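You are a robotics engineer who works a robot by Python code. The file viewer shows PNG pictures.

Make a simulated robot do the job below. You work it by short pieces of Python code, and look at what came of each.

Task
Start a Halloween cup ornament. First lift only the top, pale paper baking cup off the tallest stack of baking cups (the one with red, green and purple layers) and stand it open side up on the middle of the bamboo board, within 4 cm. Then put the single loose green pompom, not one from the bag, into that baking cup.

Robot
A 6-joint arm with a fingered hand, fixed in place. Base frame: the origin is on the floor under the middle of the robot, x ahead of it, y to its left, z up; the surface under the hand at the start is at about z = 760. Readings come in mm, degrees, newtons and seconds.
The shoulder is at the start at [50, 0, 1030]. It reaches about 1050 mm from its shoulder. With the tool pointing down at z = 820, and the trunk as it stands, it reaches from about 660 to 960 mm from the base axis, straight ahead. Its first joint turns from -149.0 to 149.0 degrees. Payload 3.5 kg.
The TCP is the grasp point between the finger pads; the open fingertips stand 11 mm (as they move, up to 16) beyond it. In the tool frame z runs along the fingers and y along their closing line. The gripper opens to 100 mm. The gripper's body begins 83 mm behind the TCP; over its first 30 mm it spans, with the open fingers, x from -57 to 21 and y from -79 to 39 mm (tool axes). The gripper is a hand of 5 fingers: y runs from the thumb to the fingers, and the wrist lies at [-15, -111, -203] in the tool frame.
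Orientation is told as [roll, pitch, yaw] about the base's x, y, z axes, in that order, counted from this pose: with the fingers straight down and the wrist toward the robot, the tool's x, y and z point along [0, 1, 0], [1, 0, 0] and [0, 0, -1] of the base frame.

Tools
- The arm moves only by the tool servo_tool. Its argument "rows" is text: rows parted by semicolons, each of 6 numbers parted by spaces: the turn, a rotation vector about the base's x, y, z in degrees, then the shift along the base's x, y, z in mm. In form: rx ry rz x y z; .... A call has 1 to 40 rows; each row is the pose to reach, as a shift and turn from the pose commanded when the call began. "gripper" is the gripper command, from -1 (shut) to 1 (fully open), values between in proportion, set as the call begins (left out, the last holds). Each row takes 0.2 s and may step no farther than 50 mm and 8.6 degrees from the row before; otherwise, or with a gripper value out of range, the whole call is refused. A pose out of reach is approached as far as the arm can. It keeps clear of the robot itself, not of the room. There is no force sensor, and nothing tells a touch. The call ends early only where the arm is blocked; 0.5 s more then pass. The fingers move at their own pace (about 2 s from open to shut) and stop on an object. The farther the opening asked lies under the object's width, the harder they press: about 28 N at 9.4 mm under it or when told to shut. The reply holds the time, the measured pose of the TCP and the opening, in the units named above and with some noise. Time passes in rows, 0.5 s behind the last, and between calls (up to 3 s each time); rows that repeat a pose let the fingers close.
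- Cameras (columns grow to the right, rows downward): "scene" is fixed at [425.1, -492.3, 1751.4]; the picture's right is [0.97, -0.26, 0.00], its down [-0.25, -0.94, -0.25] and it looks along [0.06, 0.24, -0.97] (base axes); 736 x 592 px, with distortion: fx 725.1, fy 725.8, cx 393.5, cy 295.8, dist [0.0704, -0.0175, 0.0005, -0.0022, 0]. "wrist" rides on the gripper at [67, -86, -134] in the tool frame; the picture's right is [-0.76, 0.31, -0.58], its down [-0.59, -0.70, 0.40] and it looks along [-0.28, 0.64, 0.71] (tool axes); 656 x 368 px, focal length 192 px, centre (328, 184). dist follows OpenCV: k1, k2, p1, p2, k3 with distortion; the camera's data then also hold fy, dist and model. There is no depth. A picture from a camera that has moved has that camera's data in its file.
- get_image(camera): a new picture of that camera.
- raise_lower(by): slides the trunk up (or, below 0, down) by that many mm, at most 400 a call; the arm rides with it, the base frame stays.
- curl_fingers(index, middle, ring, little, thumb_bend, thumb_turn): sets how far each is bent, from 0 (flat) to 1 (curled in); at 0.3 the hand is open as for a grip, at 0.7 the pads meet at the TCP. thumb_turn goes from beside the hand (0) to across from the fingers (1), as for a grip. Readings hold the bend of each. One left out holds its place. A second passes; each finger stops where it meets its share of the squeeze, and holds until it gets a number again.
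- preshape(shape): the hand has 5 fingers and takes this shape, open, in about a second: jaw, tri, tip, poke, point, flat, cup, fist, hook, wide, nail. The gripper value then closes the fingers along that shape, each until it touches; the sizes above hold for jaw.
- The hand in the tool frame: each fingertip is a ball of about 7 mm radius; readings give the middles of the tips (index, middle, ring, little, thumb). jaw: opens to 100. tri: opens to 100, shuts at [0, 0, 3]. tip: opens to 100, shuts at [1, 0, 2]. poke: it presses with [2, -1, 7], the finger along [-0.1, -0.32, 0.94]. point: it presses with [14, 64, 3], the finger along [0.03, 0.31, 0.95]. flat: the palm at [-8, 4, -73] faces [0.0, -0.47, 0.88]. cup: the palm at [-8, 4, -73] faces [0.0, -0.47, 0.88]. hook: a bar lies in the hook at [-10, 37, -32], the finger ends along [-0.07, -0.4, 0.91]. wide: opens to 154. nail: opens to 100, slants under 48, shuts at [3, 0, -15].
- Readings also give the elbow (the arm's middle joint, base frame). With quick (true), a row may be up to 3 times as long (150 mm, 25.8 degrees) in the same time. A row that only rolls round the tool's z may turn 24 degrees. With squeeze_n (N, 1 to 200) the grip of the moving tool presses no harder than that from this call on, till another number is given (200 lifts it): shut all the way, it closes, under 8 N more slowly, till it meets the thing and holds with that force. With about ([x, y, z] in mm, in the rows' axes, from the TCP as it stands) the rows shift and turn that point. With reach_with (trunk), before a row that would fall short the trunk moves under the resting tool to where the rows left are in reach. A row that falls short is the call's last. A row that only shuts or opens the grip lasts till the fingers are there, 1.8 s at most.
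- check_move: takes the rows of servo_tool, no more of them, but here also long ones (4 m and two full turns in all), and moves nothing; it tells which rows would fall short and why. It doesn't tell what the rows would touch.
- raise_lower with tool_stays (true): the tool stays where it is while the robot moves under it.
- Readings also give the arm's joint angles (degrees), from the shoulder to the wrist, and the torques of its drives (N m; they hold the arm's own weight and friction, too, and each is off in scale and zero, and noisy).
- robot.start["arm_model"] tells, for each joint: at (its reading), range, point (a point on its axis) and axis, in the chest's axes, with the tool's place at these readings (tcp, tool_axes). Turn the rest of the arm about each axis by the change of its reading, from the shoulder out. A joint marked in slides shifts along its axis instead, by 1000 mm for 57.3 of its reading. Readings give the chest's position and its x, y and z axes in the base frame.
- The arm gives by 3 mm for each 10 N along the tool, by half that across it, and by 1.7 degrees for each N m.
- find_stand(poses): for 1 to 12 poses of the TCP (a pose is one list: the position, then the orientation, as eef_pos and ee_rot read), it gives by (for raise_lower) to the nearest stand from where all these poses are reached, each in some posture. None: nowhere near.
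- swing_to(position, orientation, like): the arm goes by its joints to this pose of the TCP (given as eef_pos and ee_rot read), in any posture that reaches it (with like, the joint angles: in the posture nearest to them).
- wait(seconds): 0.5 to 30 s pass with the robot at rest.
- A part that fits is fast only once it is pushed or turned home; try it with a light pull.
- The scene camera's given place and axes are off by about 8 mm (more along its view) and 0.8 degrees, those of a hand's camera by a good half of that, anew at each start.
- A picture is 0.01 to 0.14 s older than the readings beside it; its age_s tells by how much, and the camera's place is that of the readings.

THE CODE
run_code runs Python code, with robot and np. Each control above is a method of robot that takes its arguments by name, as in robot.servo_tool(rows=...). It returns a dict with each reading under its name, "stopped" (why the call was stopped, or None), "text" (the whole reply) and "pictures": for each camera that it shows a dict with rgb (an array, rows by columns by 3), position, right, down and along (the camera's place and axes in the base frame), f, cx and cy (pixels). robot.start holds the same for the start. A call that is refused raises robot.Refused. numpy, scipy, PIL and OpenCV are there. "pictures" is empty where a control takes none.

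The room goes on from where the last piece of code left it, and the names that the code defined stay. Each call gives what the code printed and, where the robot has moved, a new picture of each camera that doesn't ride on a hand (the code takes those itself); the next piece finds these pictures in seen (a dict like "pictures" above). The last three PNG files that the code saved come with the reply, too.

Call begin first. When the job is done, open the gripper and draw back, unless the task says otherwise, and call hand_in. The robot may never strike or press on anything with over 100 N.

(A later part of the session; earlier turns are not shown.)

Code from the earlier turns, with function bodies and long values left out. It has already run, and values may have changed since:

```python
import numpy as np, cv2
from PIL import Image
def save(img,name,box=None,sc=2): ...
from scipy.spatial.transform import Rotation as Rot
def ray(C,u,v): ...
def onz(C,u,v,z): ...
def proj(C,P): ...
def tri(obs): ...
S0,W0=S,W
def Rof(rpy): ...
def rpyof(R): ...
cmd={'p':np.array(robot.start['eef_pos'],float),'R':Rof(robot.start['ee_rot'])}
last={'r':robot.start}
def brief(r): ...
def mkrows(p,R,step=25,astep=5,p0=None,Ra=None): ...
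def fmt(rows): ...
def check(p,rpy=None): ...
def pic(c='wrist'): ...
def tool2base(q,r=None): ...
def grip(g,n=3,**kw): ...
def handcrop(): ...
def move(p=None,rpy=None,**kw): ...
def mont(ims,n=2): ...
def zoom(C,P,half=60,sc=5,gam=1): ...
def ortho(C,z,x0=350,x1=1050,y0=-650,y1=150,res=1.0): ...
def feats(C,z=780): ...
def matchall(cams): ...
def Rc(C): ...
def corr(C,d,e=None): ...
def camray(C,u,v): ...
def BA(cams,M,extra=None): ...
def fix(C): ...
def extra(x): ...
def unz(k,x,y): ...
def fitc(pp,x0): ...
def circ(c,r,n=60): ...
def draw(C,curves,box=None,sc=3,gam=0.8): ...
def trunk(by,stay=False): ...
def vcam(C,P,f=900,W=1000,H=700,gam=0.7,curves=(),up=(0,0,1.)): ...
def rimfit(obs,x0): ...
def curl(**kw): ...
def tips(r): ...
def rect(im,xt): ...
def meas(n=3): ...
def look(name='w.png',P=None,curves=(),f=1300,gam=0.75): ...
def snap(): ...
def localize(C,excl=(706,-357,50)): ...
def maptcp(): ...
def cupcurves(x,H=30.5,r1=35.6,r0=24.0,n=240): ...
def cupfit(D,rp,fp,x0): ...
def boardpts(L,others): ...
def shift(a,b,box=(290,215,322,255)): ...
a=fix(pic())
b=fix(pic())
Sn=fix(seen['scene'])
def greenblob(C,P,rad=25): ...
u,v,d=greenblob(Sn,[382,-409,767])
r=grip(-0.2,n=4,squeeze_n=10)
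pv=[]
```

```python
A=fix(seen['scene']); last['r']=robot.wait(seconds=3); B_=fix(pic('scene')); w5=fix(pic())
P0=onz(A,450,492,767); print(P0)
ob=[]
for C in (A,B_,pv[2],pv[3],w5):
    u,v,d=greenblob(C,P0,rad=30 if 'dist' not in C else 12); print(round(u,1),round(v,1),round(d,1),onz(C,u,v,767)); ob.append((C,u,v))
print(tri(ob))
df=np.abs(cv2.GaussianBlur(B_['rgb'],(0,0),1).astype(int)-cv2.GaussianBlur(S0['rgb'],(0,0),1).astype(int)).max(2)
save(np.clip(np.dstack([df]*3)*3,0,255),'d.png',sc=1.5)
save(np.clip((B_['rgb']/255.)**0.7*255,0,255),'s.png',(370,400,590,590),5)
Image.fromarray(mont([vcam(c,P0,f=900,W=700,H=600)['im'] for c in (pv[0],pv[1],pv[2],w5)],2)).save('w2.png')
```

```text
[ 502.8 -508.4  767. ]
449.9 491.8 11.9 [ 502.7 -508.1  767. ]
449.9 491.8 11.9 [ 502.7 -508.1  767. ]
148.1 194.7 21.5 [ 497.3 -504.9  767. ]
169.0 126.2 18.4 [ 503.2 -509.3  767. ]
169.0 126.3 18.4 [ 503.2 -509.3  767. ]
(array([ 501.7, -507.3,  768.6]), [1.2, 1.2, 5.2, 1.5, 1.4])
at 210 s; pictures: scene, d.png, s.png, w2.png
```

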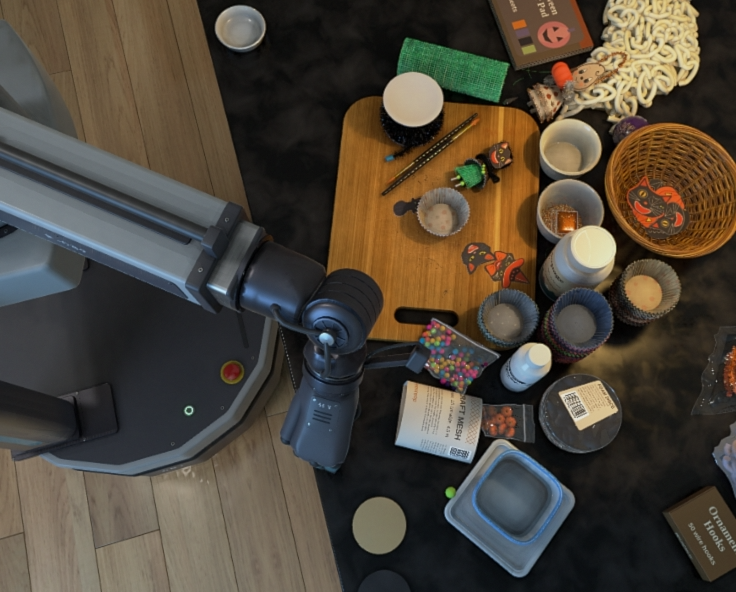

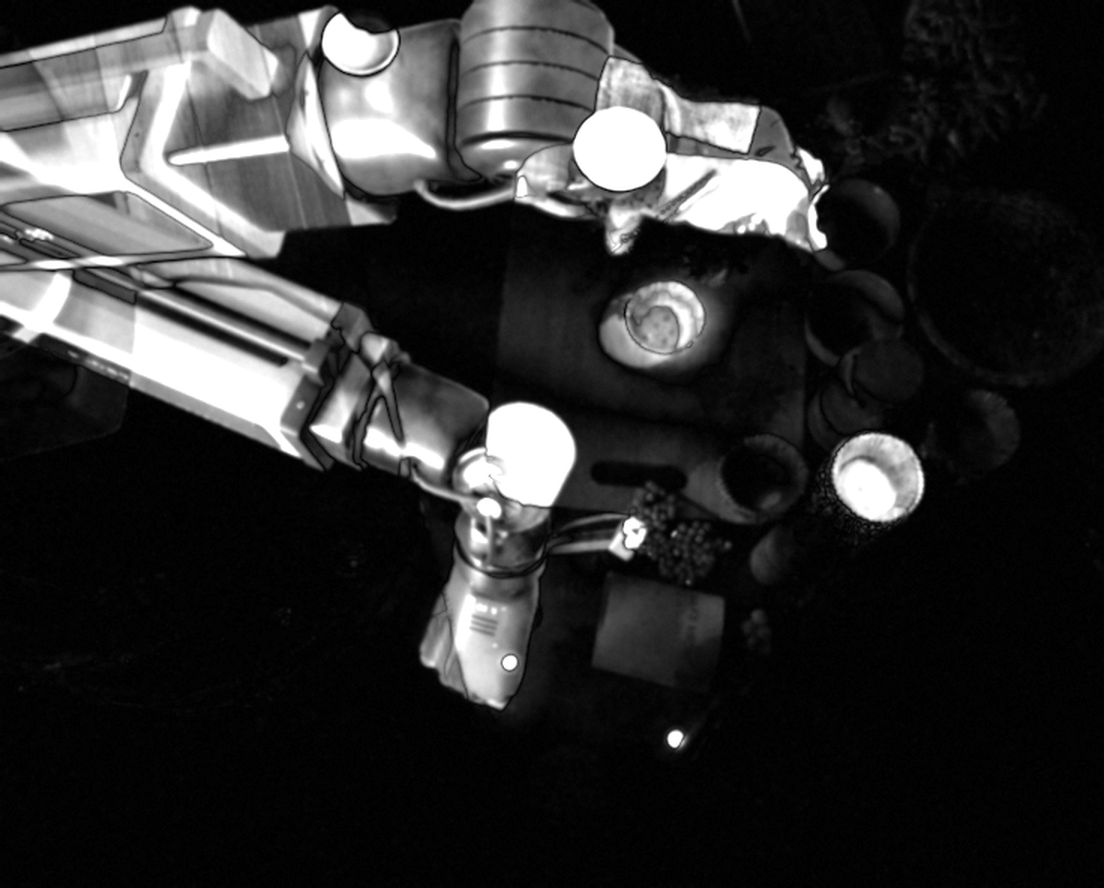

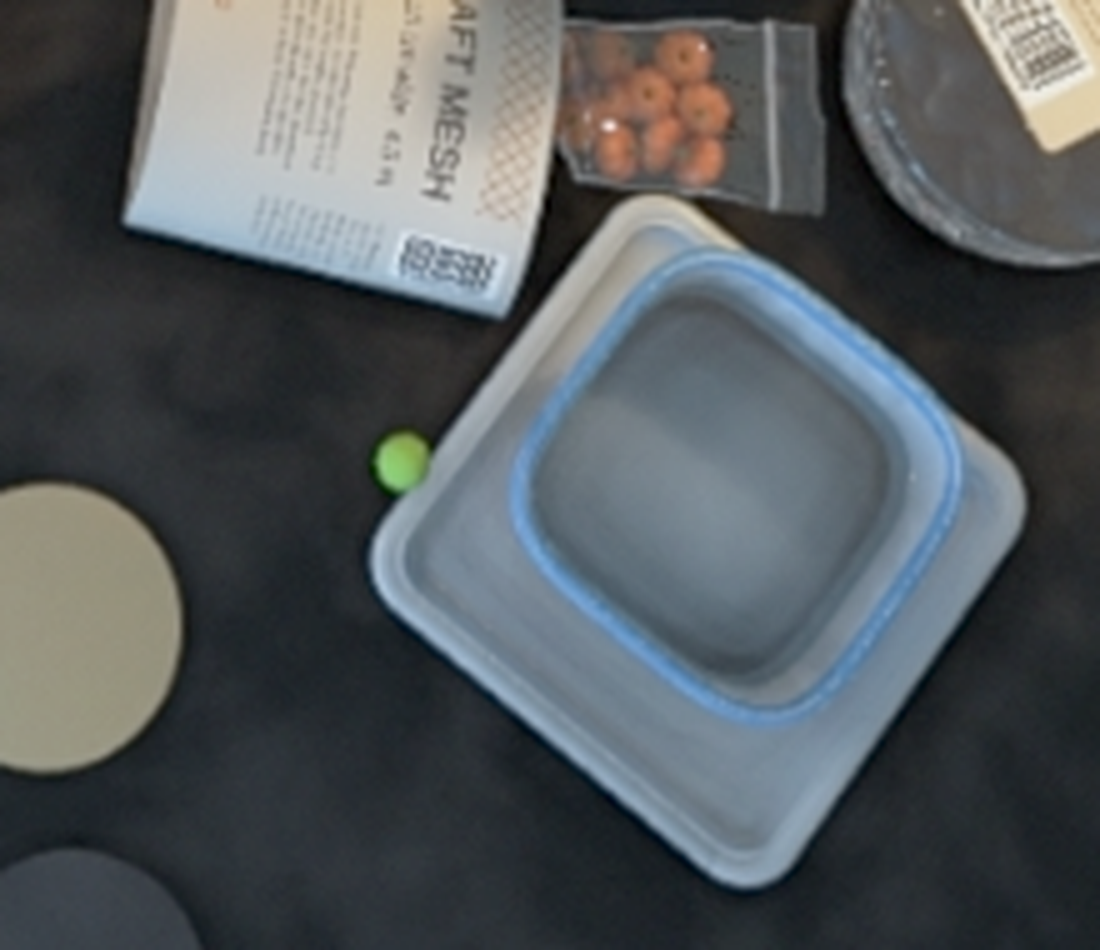

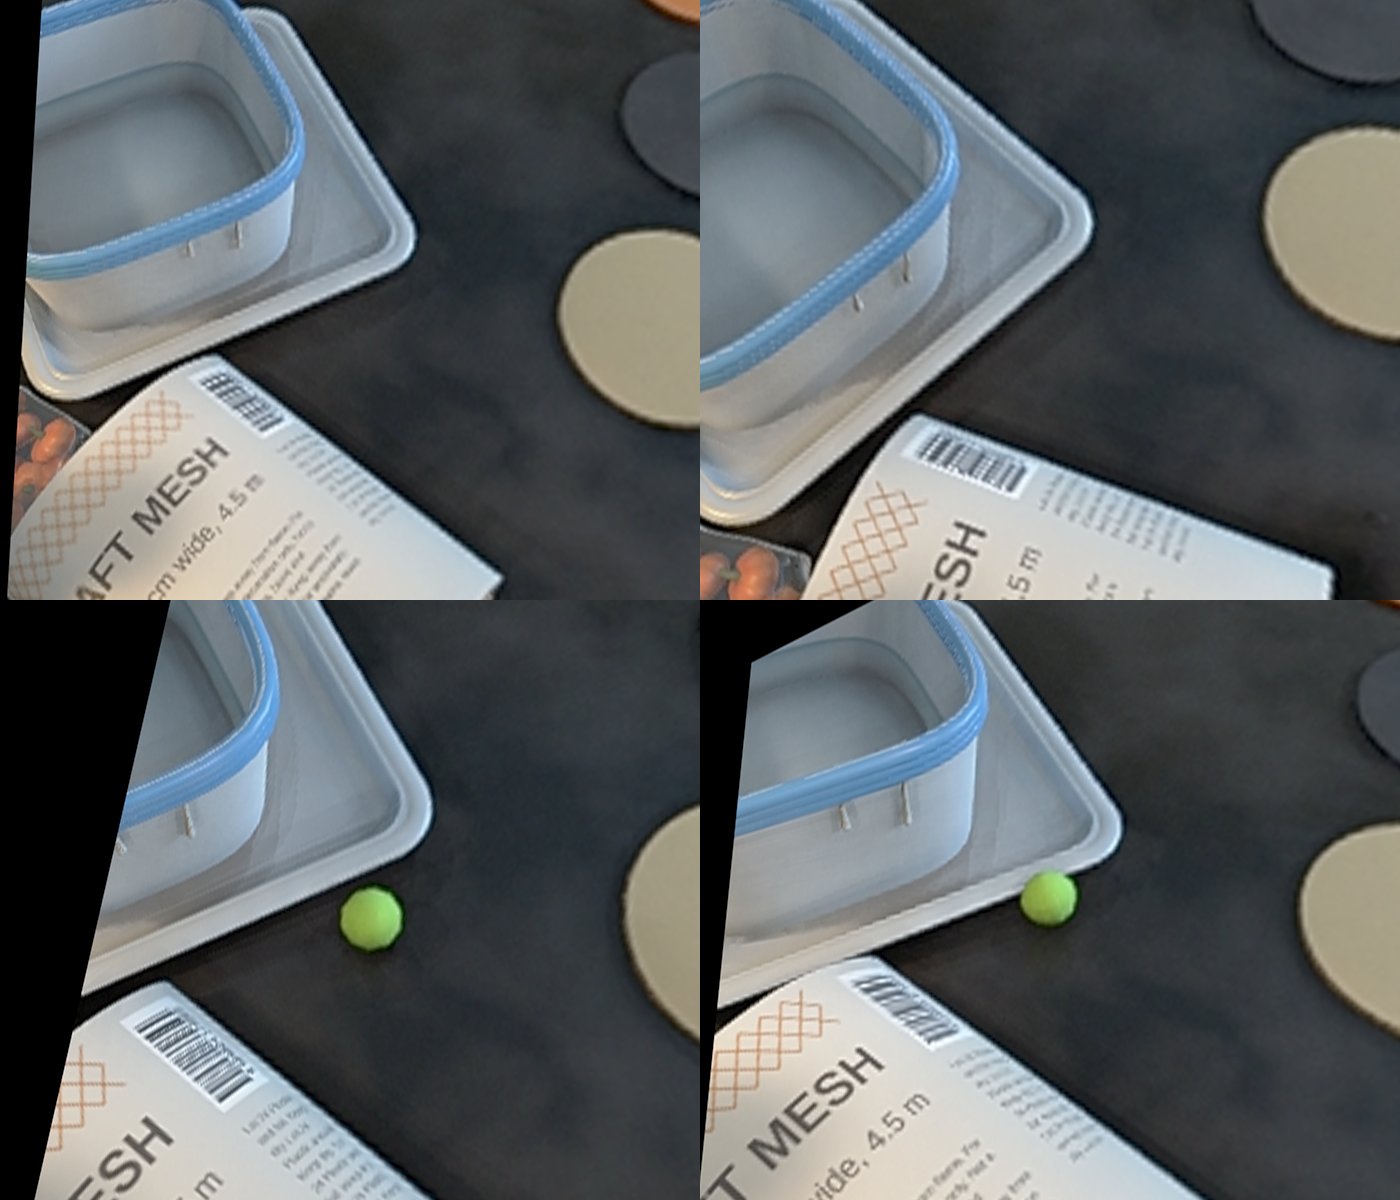

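```python
e1=onz(B_,370+440/5-.4,400+455/5-.4,768); e2=onz(B_,370+610/5-.4,400+220/5-.4,768); print(e1,e2,np.degrees(np.arctan2(*(e2-e1)[1::-1])))
print('mesh corner',onz(B_,370+503/5,400+318/5,763),'tub corner',onz(B_,370+513/5,400+480/5,810))
move([382,-409,880],step=20)
move([502,-508,880],[0,0,-141],step=20); last['r']=robot.wait(seconds=.5); pv2=[fix(pic())]
print(check([502,-508,768])['text'][:0])
r=grip(-0.4,n=3); print(tips(r))
move([502,-508,835],step=12); last['r']=robot.wait(seconds=.5); pv2.append(fix(pic()))
Image.fromarray(mont([vcam(c,P0,f=900,W=750,H=700,curves=[circ(P0,7.3,20)])['im'] for c in pv2],2)).save('w2.png')
```

```text
[ 512.6 -509.4  768. ] [ 572.9 -465.1  768. ] 36.29603953955877
mesh corner [ 539.4 -481.9  763. ] tub corner [ 524.1 -519.5  810. ]
t 211.2 pos [382.2, -407.8, 879.6] rot [0.2, -0.1, -121.6] open 40.3 stop None q [38.8, 96.0, 0.0, 0.5, -36.8, -90.3, 80.7] trunk [-525.0, 185.0]
t 213.3 pos [502.7, -506.8, 879.7] rot [0.1, -0.1, -140.6] open 40.3 stop None q [38.7, 94.3, 0.0, 11.5, -36.9, -100.5, 97.0] trunk [-525.0, 185.0]
every row is in reach
fingertips at the last pose, as now bent (base frame): [[482.0, -523.0, 763.0], [506.0, -492.0, 799.0], [500.0, -477.0, 808.0], [494.0, -470.0, 815.0], [524.0, -489.0, 764.0]]

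tip open 30.7 bend [0.57, 0.91, 0.94, 0.96, 0.58, 1.0] idx [0.4, 21.9, 4.8] thb [0.2, -23.5, 3.1] sep 45.4
t 216.1 pos [503.5, -506.4, 833.7] rot [0.2, -0.1, -140.5] open 30.7 stop None q [38.6, 90.5, 0.0, 11.3, -36.6, -97.4, 99.3] trunk [-525.0, 185.0]
at 217 s; pictures: scene, w2.png
```

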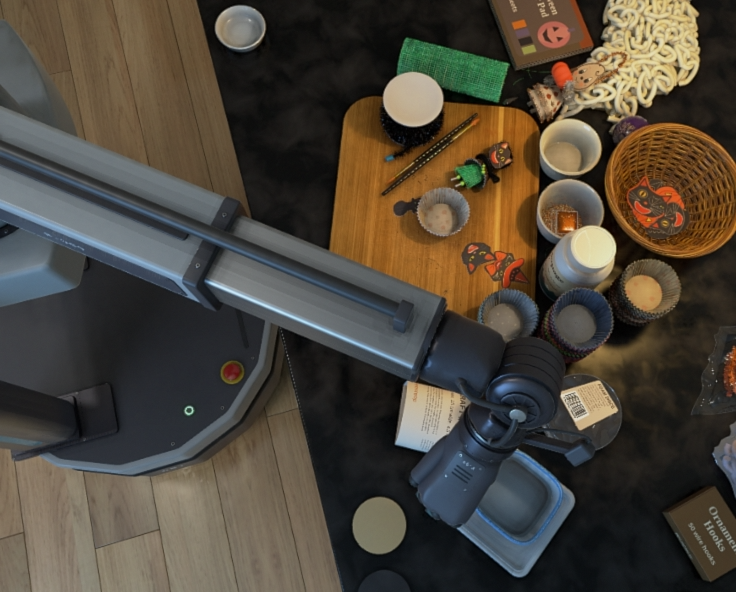

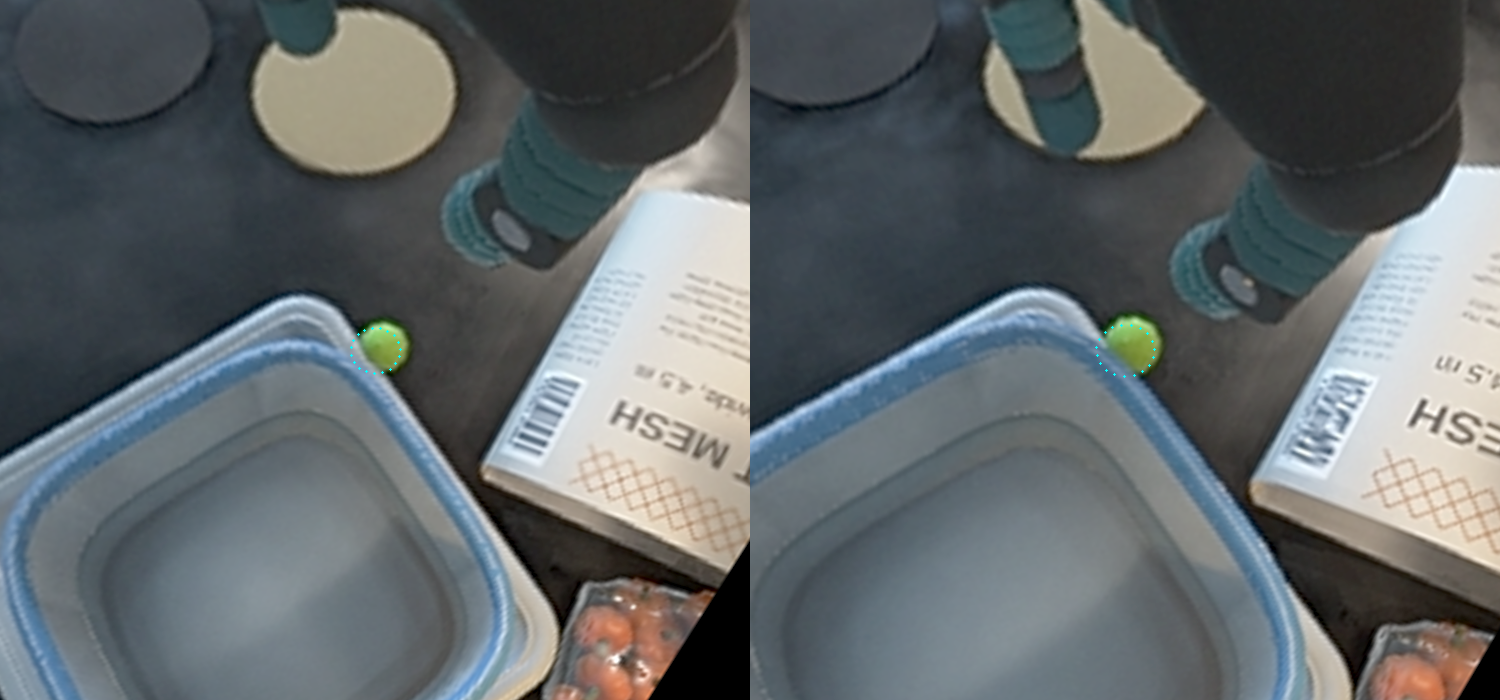

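```python
allv=[B_,pv[0],pv[1],pv[2],pv[3]]+pv2
def blue(im): im=im.astype(float); return np.clip((im[...,2]-im[...,0])/(im.sum(2)+30)-0.15,0,0.1)
for z in range(790,826,3):
    os_=[blue(ortho(c,z,480,680,-640,-460,0.5)[0]) for c in allv]
    print(z,round(float(sum((os_[i]*os_[j]).sum() for i in range(7) for j in range(i))),1),end='; ')
def gray(im): g=cv2.cvtColor(im,cv2.COLOR_RGB2GRAY).astype(float); return g
print()
def ncc(z,box,vs):
    os_=[gray(ortho(c,z,*box,0.5)[0]) for c in vs]; os_=[(o-cv2.GaussianBlur(o,(0,0),8)) for o in os_]; os_=[o/np.linalg.norm(o) for o in os_]
    return round(float(np.mean([(os_[i]*os_[j]).sum() for i in range(len(vs)) for j in range(i)])),3)
print('lid corner',[(z,ncc(z,(478,500,-550,-520),[B_,pv[0],pv[1],pv[2],pv[3],pv2[0]])) for z in range(756,780,2)])
print('disc',[(z,ncc(z,(360,450,-560,-480),[B_,pv[0],pv[1],pv[2],pv[3]])) for z in range(754,772,2)])
ob=[]
for C in (B_,pv[3],pv2[0],pv2[1]):
    u,v,d=greenblob(C,P0,rad=20 if 'dist' not in C else 12); ob.append((C,u,v))
print(tri(ob))
```

```text
790 192.1; 793 202.4; 796 213.2; 799 226.9; 802 250.6; 805 287.6; 808 345.9; 811 368.2; 814 321.8; 817 238.7; 820 177.1; 823 142.1; 
lid corner [(756, 0.18), (758, 0.232), (760, 0.295), (762, 0.369), (764, 0.465), (766, 0.582), (768, 0.682), (770, 0.679), (772, 0.539), (774, 0.372), (776, 0.254), (778, 0.175)]
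disc [(754, 0.49), (756, 0.566), (758, 0.67), (760, 0.78), (762, 0.814), (764, 0.705), (766, 0.535), (768, 0.39), (770, 0.289)]
(array([ 502.5, -506.4,  771.1]), [1.6, 0.2, 1.0, 0.5])
at 217 s; pictures: none, as the robot has not moved
```

```python
bx=(460,590,-570,-450); res=0.15
def plan(C,z,items):
    im=np.clip((ortho(C,z,*bx,res)[0]/255.)**0.8*255,0,255).astype(np.uint8)
    for (x,y,r) in items: cv2.circle(im,(int((x-bx[0])/res),int((bx[3]-y)/res)),int(r/res),(255,0,0),1)
    return im
Pp=np.array([502.5,-507.3]); ay=np.array([np.cos(np.radians(-143)),np.sin(np.radians(-143))])
it=[(*Pp,7.2),(*(Pp+20*ay),7.5),(*(Pp-20*ay),8.5)]; it2=[(*(Pp+30*ay),10),(*(Pp-44*ay),12),(*Pp,1)]
Image.fromarray(mont([plan(B_,769,it),plan(pv[3],769,it),plan(B_,811,it2),plan(pv2[1],811,it2)],2)).resize((1300,1200)).save('o.png')
```

```text
at 217 s; pictures: o.png
```

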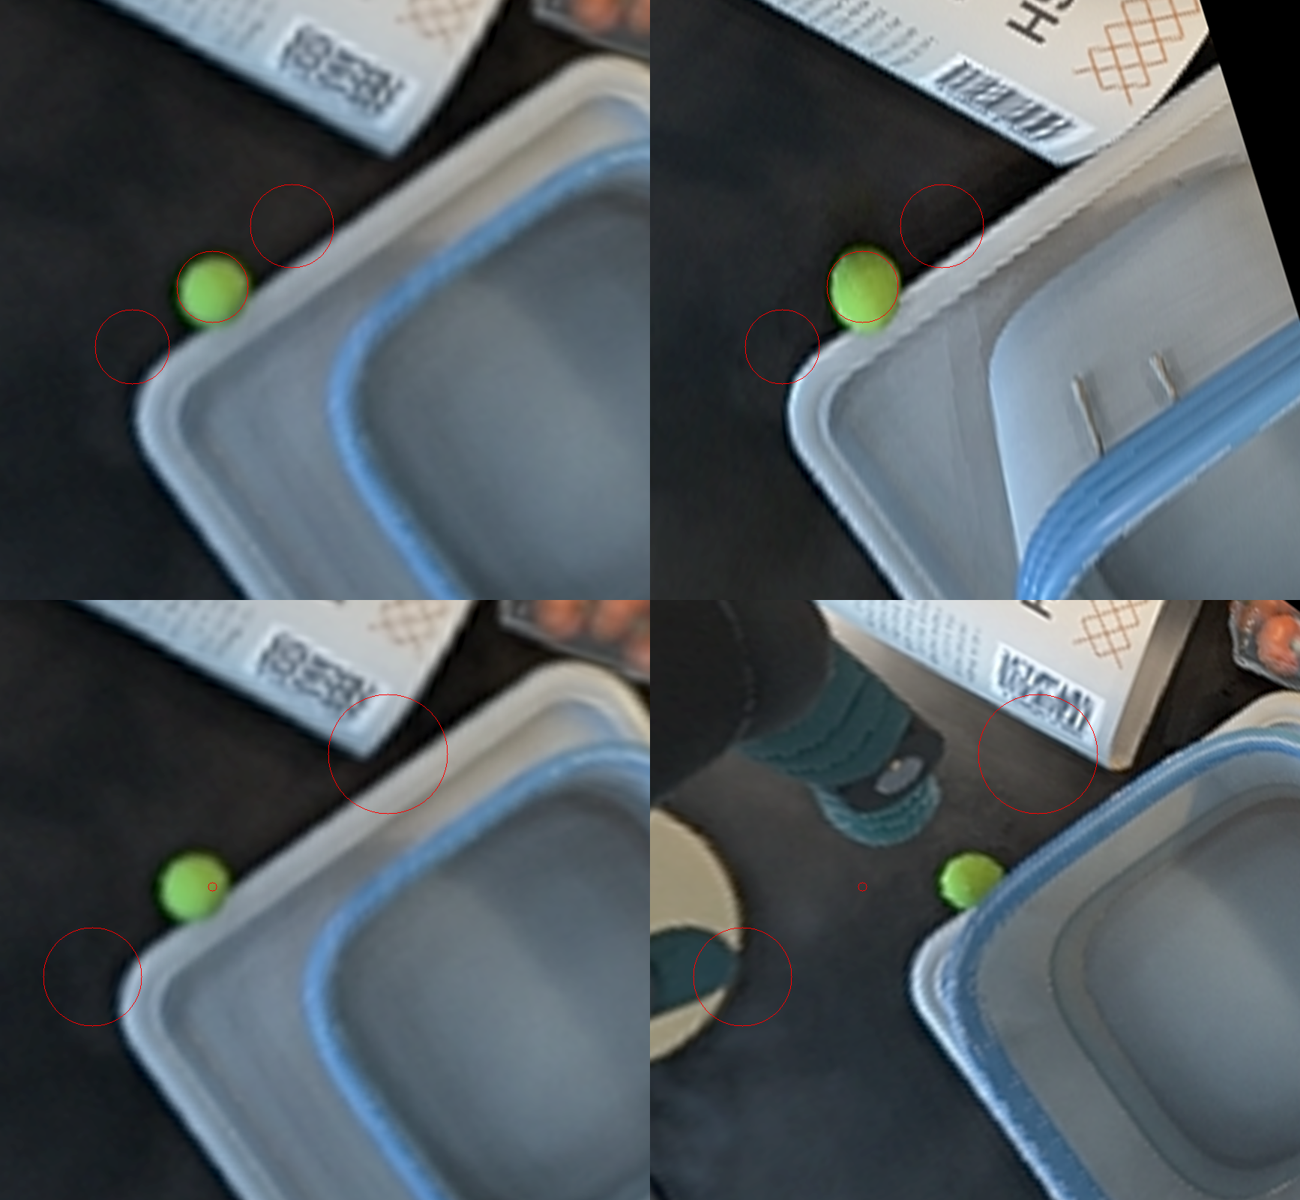

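```python
Ry=Rof([0,0,-143.7]); ax=Ry[:,0]; ayv=Ry[:,1]
Rp=Rot.from_rotvec(np.radians(10)*ayv).as_matrix()@Ry
if (-Rp[:,2])@ax>0: Rp=Rot.from_rotvec(-np.radians(10)*ayv).as_matrix()@Ry
print(rpyof(Rp),-Rp[:,2],ax)
PB=np.array([502.8,-508.0,767.5])
tipmid=np.array([0.2,-0.7,3.3])
goal=PB-1.8*ax+[0,0,1.3]-Rp@tipmid; print(goal)
move(goal+[0,0,62],Rp,step=10); check(goal)
def ballrel():
    last['r']=robot.wait(seconds=0.5); C=fix(pic()); r=last['r']
    u,v,d=greenblob(C,PB,rad=25); P=onz(C,u,v,767.5)
    tp=tool2base([r['fingertips'][0],r['fingertips'][4]],r); m=tp.mean(0)
    print('ball',P,'d px',round(d,1),'tips mid',m,'ball-mid: lateral %.1f along %.1f'%((P-m)@ax,(P-m)@ayv),'tips z',tp[:,2]); return C,P,tp
C1,P,tp=ballrel()
move(goal+[0,0,30],step=8); C2,P,tp=ballrel()
Image.fromarray(mont([vcam(c,PB+[0,0,12],f=1000,W=750,H=700,curves=[circ(PB,7.3,20)])['im'] for c in (C1,C2)],2)).save('w2.png')
```

```text
[  10.     0.  -143.7] [-0.1  0.1  1. ] [ 0.6 -0.8  0. ]
[ 500.7 -506.3  772. ]
t 217.7 pos [501.2, -505.3, 833.0] rot [10.1, 0.0, -143.2] open 30.7 stop None q [37.9, 89.9, 0.0, 9.6, -38.1, -91.3, 108.3] trunk [-525.0, 185.0]
every row is in reach
fingertips at the last pose, as now bent (base frame): [[484.0, -518.0, 767.0], [502.0, -486.0, 801.0], [496.0, -470.0, 807.0], [489.0, -462.0, 814.0], [520.0, -491.0, 768.0]]
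ball [ 501.3 -505.1  767.5] d px 13.4 tips mid [ 502.6 -504.9  830.6] ball-mid: lateral -0.6 along 1.2 tips z [829.7 831.4]
t 219.5 pos [500.8, -504.3, 802.3] rot [10.4, -0.3, -143.3] open 30.7 stop None q [37.8, 87.1, 0.0, 9.6, -38.5, -89.0, 110.2] trunk [-525.0, 185.0]
ball [ 499.1 -505.8  767.5] d px 14.0 tips mid [ 502.  -504.8  798.7] ball-mid: lateral -0.9 along 2.9 tips z [798.  799.4]
at 220 s; pictures: scene, w2.png
```

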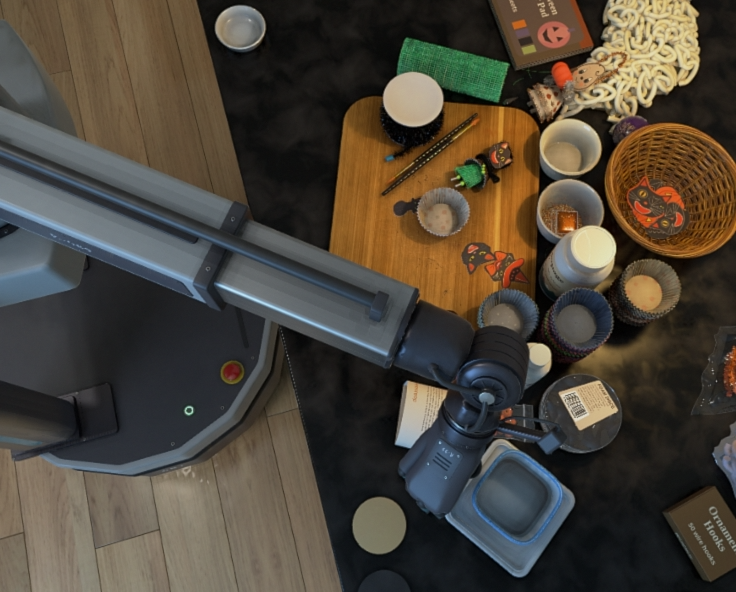

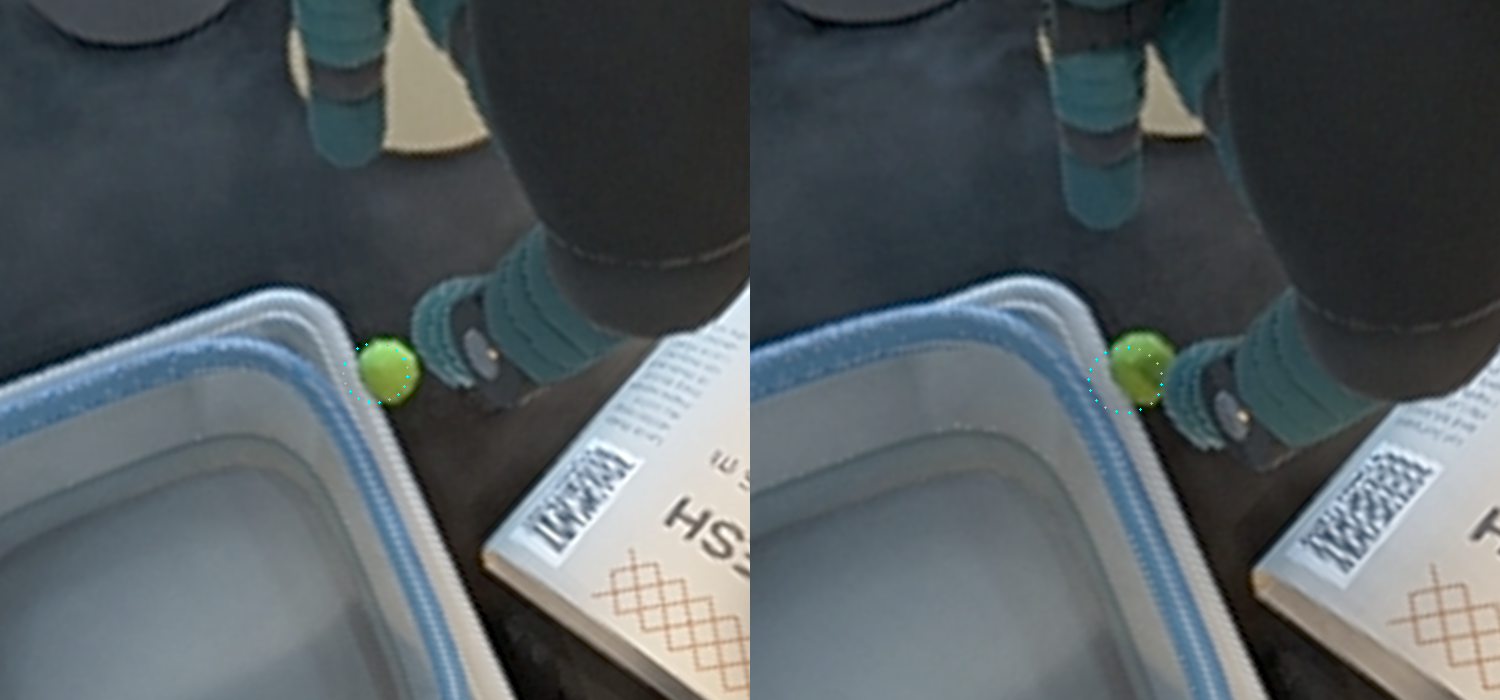

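```python
goal2=goal-2.0*ax+1.5*ayv
move(goal2+[0,0,14],step=4); C1,P,tp=ballrel()
move(goal2+[0,0,5],step=3); C2,P,tp=ballrel()
Image.fromarray(mont([vcam(c,PB+[0,0,5],f=1400,W=750,H=700,curves=[circ(PB,7.3,20)])['im'] for c in (C1,C2)],2)).save('w2.png')
```

```text
t 221.4 pos [498.3, -505.0, 784.7] rot [10.4, -0.4, -143.2] open 30.7 stop None q [37.9, 85.5, 0.0, 9.5, -38.6, -87.8, 111.1] trunk [-525.0, 185.0]
ball [ 500.7 -505.7  767.5] d px 15.9 tips mid [ 499.5 -505.3  781.2] ball-mid: lateral 1.0 along -0.7 tips z [780.5 781.9]
t 223.0 pos [498.3, -502.8, 775.4] rot [10.4, -0.3, -143.3] open 30.7 stop None q [37.8, 84.8, 0.0, 9.6, -38.6, -87.3, 111.6] trunk [-525.0, 185.0]
ball [ 500.9 -506.   767.5] d px 16.4 tips mid [ 499.8 -504.5  772.9] ball-mid: lateral 1.8 along -0.0 tips z [772.2 773.6]
at 223 s; pictures: scene, w2.png
```

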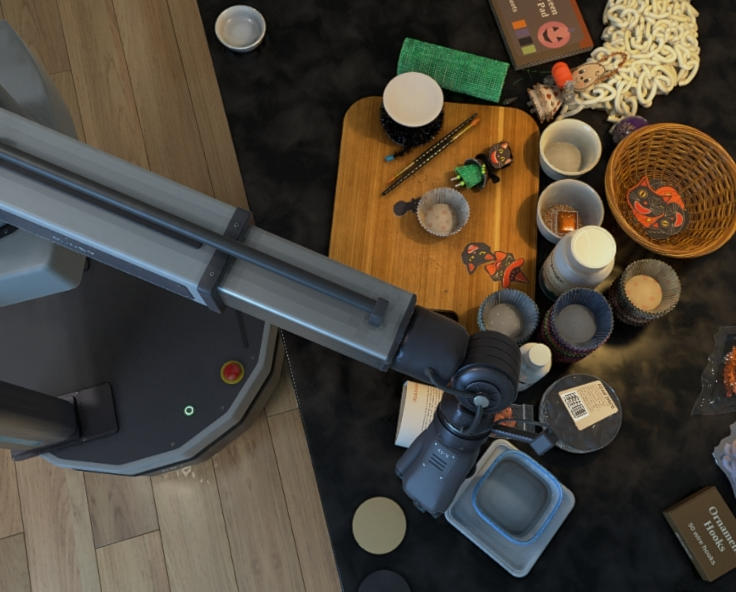

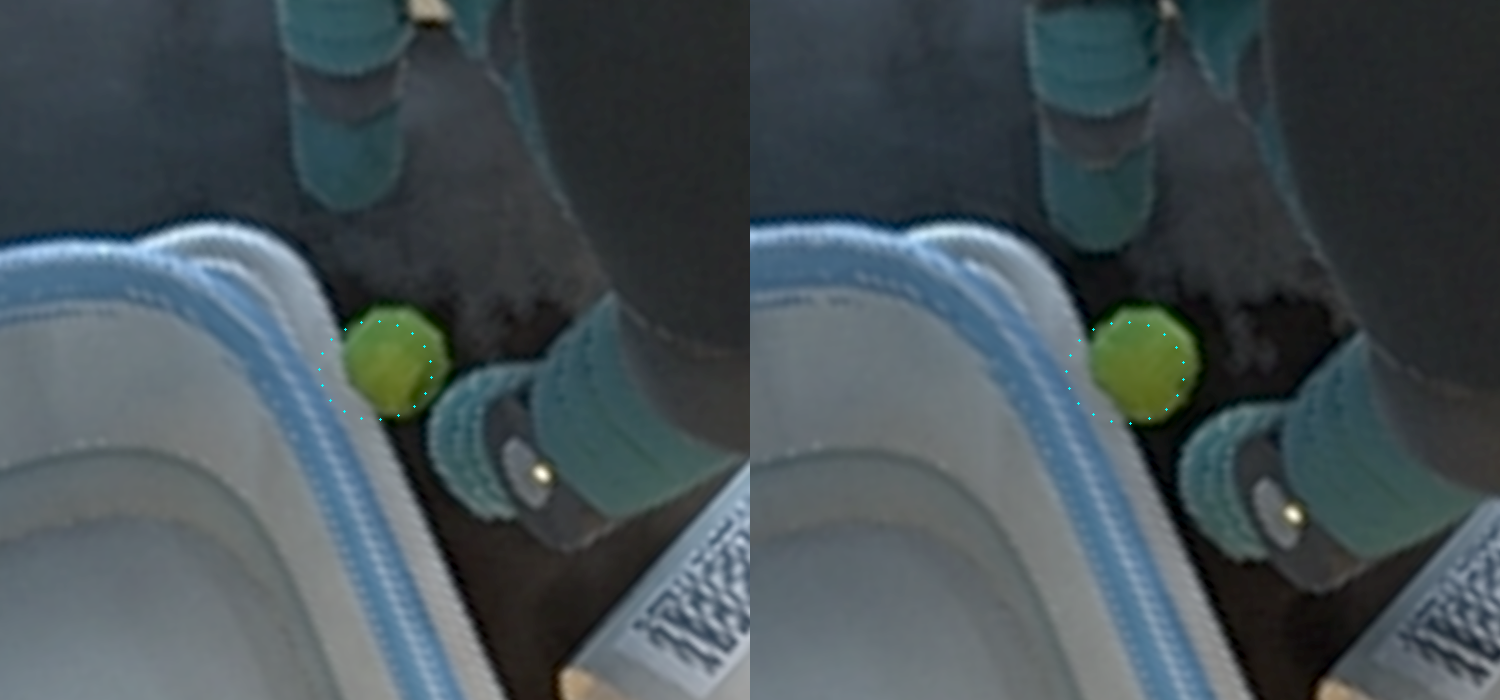

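```python
goal3=goal2+1.2*ax
move(goal3+[0,0,0.8],step=2); C1,P,tp=ballrel()
r=grip(-0.55,n=5,squeeze_n=3); print(tips(r)); C2,P,tp=ballrel()
Image.fromarray(mont([vcam(c,PB+[0,0,5],f=1400,W=750,H=700,curves=[tp])['im'] for c in (C1,C2)],2)).save('w2.png')
```

```text
t 224.3 pos [499.2, -506.2, 772.9] rot [10.3, -0.3, -143.3] open 30.8 stop None q [37.9, 84.5, 0.0, 9.7, -38.6, -87.0, 111.8] trunk [-525.0, 185.0]
ball [ 499.  -506.7  767.5] d px 16.9 tips mid [ 500.4 -506.5  769. ] ball-mid: lateral -0.7 along 1.3 tips z [768.2 769.7]
tip open 27.4 bend [0.64, 0.96, 0.98, 1.0, 0.61, 1.0] idx [0.5, 16.1, 3.3] thb [1.1, -16.4, 2.3] sep 32.5
ball [ 499.1 -507.3  767.5] d px 16.1 tips mid [ 500.3 -505.8  769.1] ball-mid: lateral 0.5 along 1.8 tips z [768.6 769.5]
at 227 s; pictures: scene, w2.png
```

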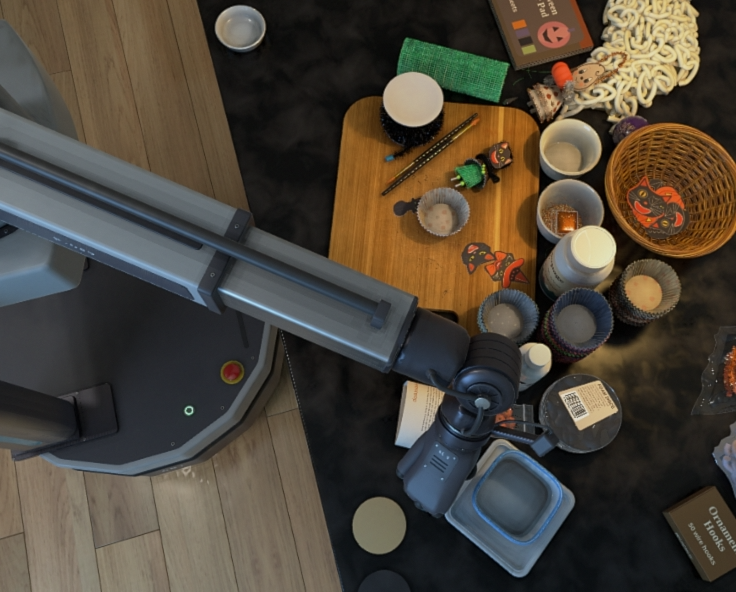

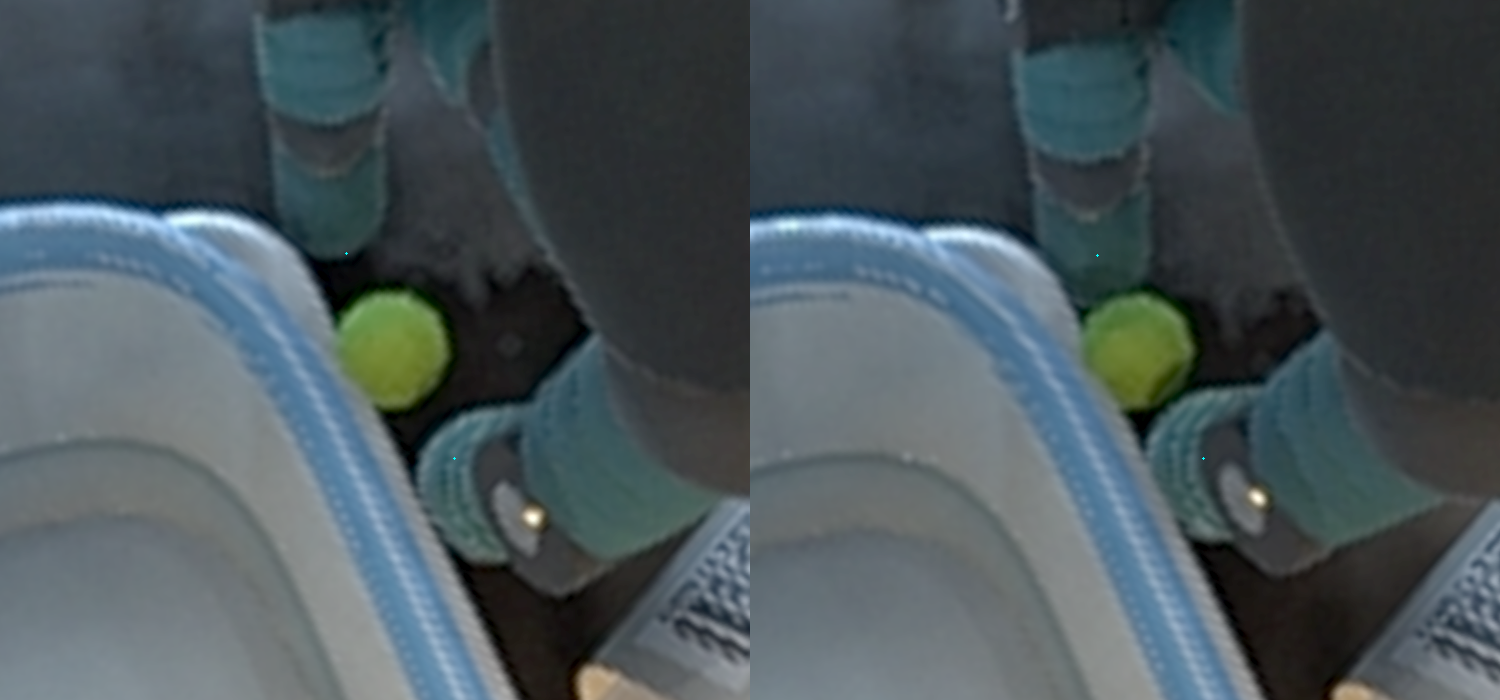

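```python
r=grip(-1,n=8,squeeze_n=3); print(tips(r)); r=robot.wait(seconds=1); last['r']=r; print(tips(r)); C1=fix(pic())
r=move(cmd['p']+[0,0,12]-1.5*ax,step=3); print(tips(r)); C2=fix(pic())
Image.fromarray(mont([vcam(c,PB+[0,0,5],f=1400,W=750,H=700)['im'] for c in (C1,C2)],2)).save('w2.png')
```

```text
tip open 27.4 bend [0.64, 0.96, 0.98, 1.0, 0.61, 1.0] idx [0.5, 16.1, 3.3] thb [1.1, -16.4, 2.3] sep 32.5
tip open 27.4 bend [0.64, 0.96, 0.98, 1.0, 0.61, 1.0] idx [0.5, 16.1, 3.3] thb [1.1, -16.4, 2.3] sep 32.5
t 231.2 pos [498.7, -505.0, 784.3] rot [10.3, -0.3, -143.2] open 27.3 stop None q [37.9, 85.5, 0.0, 9.5, -38.5, -87.8, 111.1] trunk [-525.0, 185.0]
tip open 27.3 bend [0.64, 0.96, 0.98, 1.0, 0.61, 1.0] idx [0.5, 16.1, 3.3] thb [1.1, -16.4, 2.3] sep 32.5
at 231 s; pictures: scene, w2.png
```

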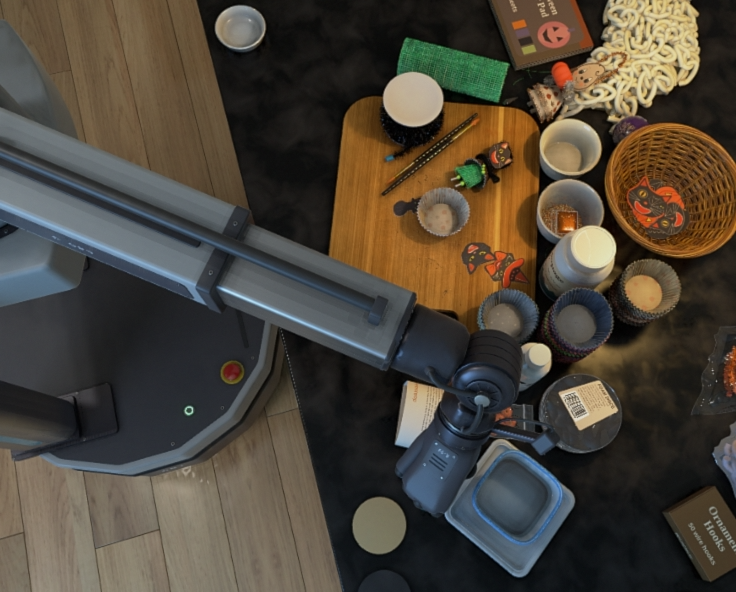

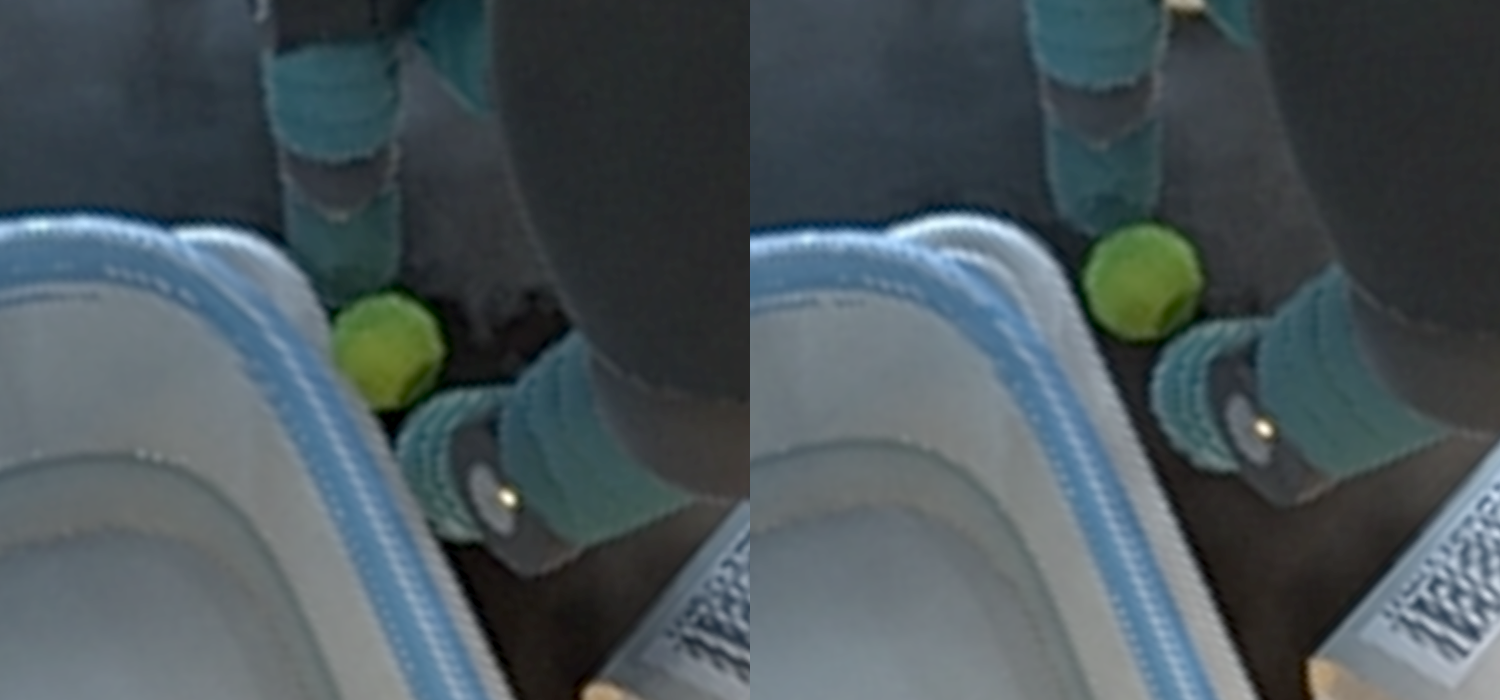

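```python
def inhand(): 
    C=fix(pic()); u,v,d=greenblob(C,tool2base([0,0,4])[0],rad=14); print('ball px',round(u,1),round(v,1),round(d,1),tips(last['r'])); return C
inhand()
move(cmd['p']+[0,0,45]-5*ax,step=6); inhand()
move([500,-490,930],[0,0,-135],step=12,astep=3); inhand()
move([598,-152,930],[0,0,-78],step=15,astep=3); C1=inhand()
move([598,-152,835],step=10); C2=inhand()
L,tp=maptcp()
CUP=np.array([598,-151.2,804]); cc=[circ(CUP,35.6),circ([598,-151.2,774],24)]
D=vcam(L,[598,-152,805],f=1000,W=900,H=800,curves=cc); Image.fromarray(D['im']).save('w2.png')
```

```text
ball px 322.6 223.7 17.0 tip open 27.3 bend [0.64, 0.96, 0.98, 1.0, 0.61, 1.0] idx [0.5, 16.1, 3.3] thb [1.1, -16.4, 2.3] sep 32.5
t 233.3 pos [495.1, -500.1, 828.8] rot [10.4, -0.3, -143.4] open 27.3 stop None q [37.8, 89.5, 0.0, 9.2, -38.5, -91.0, 108.8] trunk [-525.0, 185.0]
ball px 322.3 223.4 16.6 tip open 27.3 bend [0.64, 0.96, 0.98, 1.0, 0.61, 1.0] idx [0.5, 16.1, 3.3] thb [1.1, -16.4, 2.3] sep 32.5
t 235.4 pos [499.5, -488.6, 929.6] rot [0.4, 0.1, -134.7] open 27.3 stop None q [37.6, 98.8, 0.0, 10.3, -37.6, -100.9, 90.6] trunk [-525.0, 185.0]
ball px 322.6 223.6 16.7 tip open 27.3 bend [0.64, 0.96, 0.98, 1.0, 0.61, 1.0] idx [0.5, 16.1, 3.3] thb [1.1, -16.4, 2.3] sep 32.5
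t 240.6 pos [598.7, -149.2, 930.2] rot [0.3, 0.0, -77.7] open 27.3 stop None q [5.1, 101.2, 0.0, 2.4, -34.8, -88.6, 69.6] trunk [-525.0, 185.0]
ball px 323.2 223.4 15.2 tip open 27.3 bend [0.64, 0.96, 0.98, 1.0, 0.61, 1.0] idx [0.5, 16.1, 3.3] thb [1.1, -16.4, 2.3] sep 32.5
t 243.1 pos [597.6, -151.3, 833.6] rot [0.3, -0.1, -77.7] open 27.3 stop None q [5.2, 90.7, 0.0, 1.8, -35.5, -79.9, 75.7] trunk [-525.0, 185.0]
ball px 322.6 223.3 15.7 tip open 27.3 bend [0.64, 0.96, 0.98, 1.0, 0.61, 1.0] idx [0.5, 16.1, 3.3] thb [1.1, -16.4, 2.3] sep 32.5
n 77 corr [0.11, -0.0, -0.08, -0.31, 0.52, 0.78] med 0.4560967276039536
map tcp [ 596.8 -148.3  835. ] read [597.2, -149.1, 834.4] cmd [ 598. -152.  835.] tips [ 600.7 -163.9  831.7] [ 594.4 -132.   832.7]
at 244 s; pictures: scene, w2.png
```

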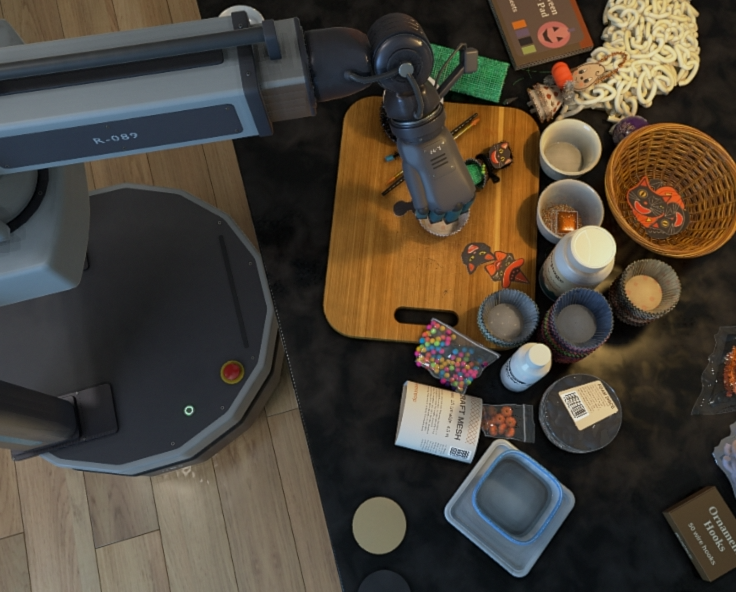

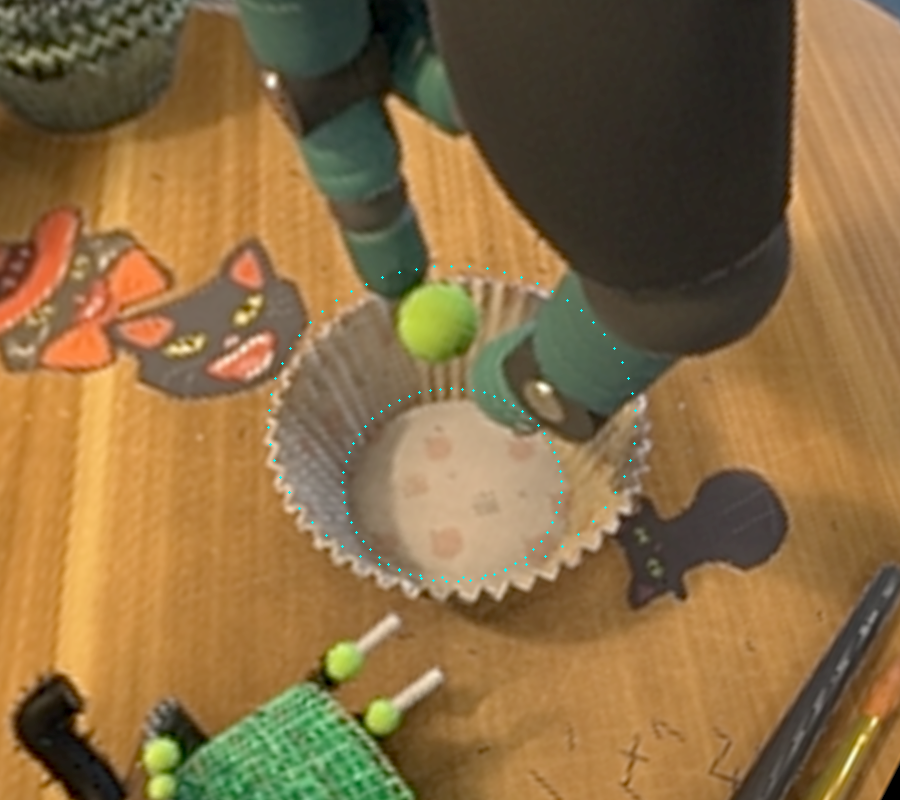

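```python
Rq=Rof([0,10,-78])
tgt=np.array([598.3,-152.0])
move([*tgt,820],Rq,step=6,astep=3); L,tp=maptcp(); print('tips mid',tp.mean(0))
D=vcam(L,[598,-150,795],f=1200,W=900,H=800,curves=[circ([597.5,-148,804],35.6),circ([597.5,-148,774],24)]); Image.fromarray(D['im']).save('w2.png')
```

```text
t 244.6 pos [598.6, -149.9, 819.8] rot [0.3, 9.7, -77.8] open 27.3 stop None q [8.8, 90.8, 0.0, 2.5, -25.6, -81.1, 70.9] trunk [-525.0, 185.0]
n 59 corr [0.09, -0.0, -0.05, 0.23, 0.35, -0.27] med 0.463144770157245
map tcp [ 598.7 -149.1  819.7] read [598.5, -149.7, 820.1] cmd [ 598.3 -152.   820. ] tips [ 602.4 -163.9  813.8] [ 596.3 -132.7  820.2]
tips mid [ 599.3 -148.3  817. ]
at 245 s; pictures: scene, w2.png
```

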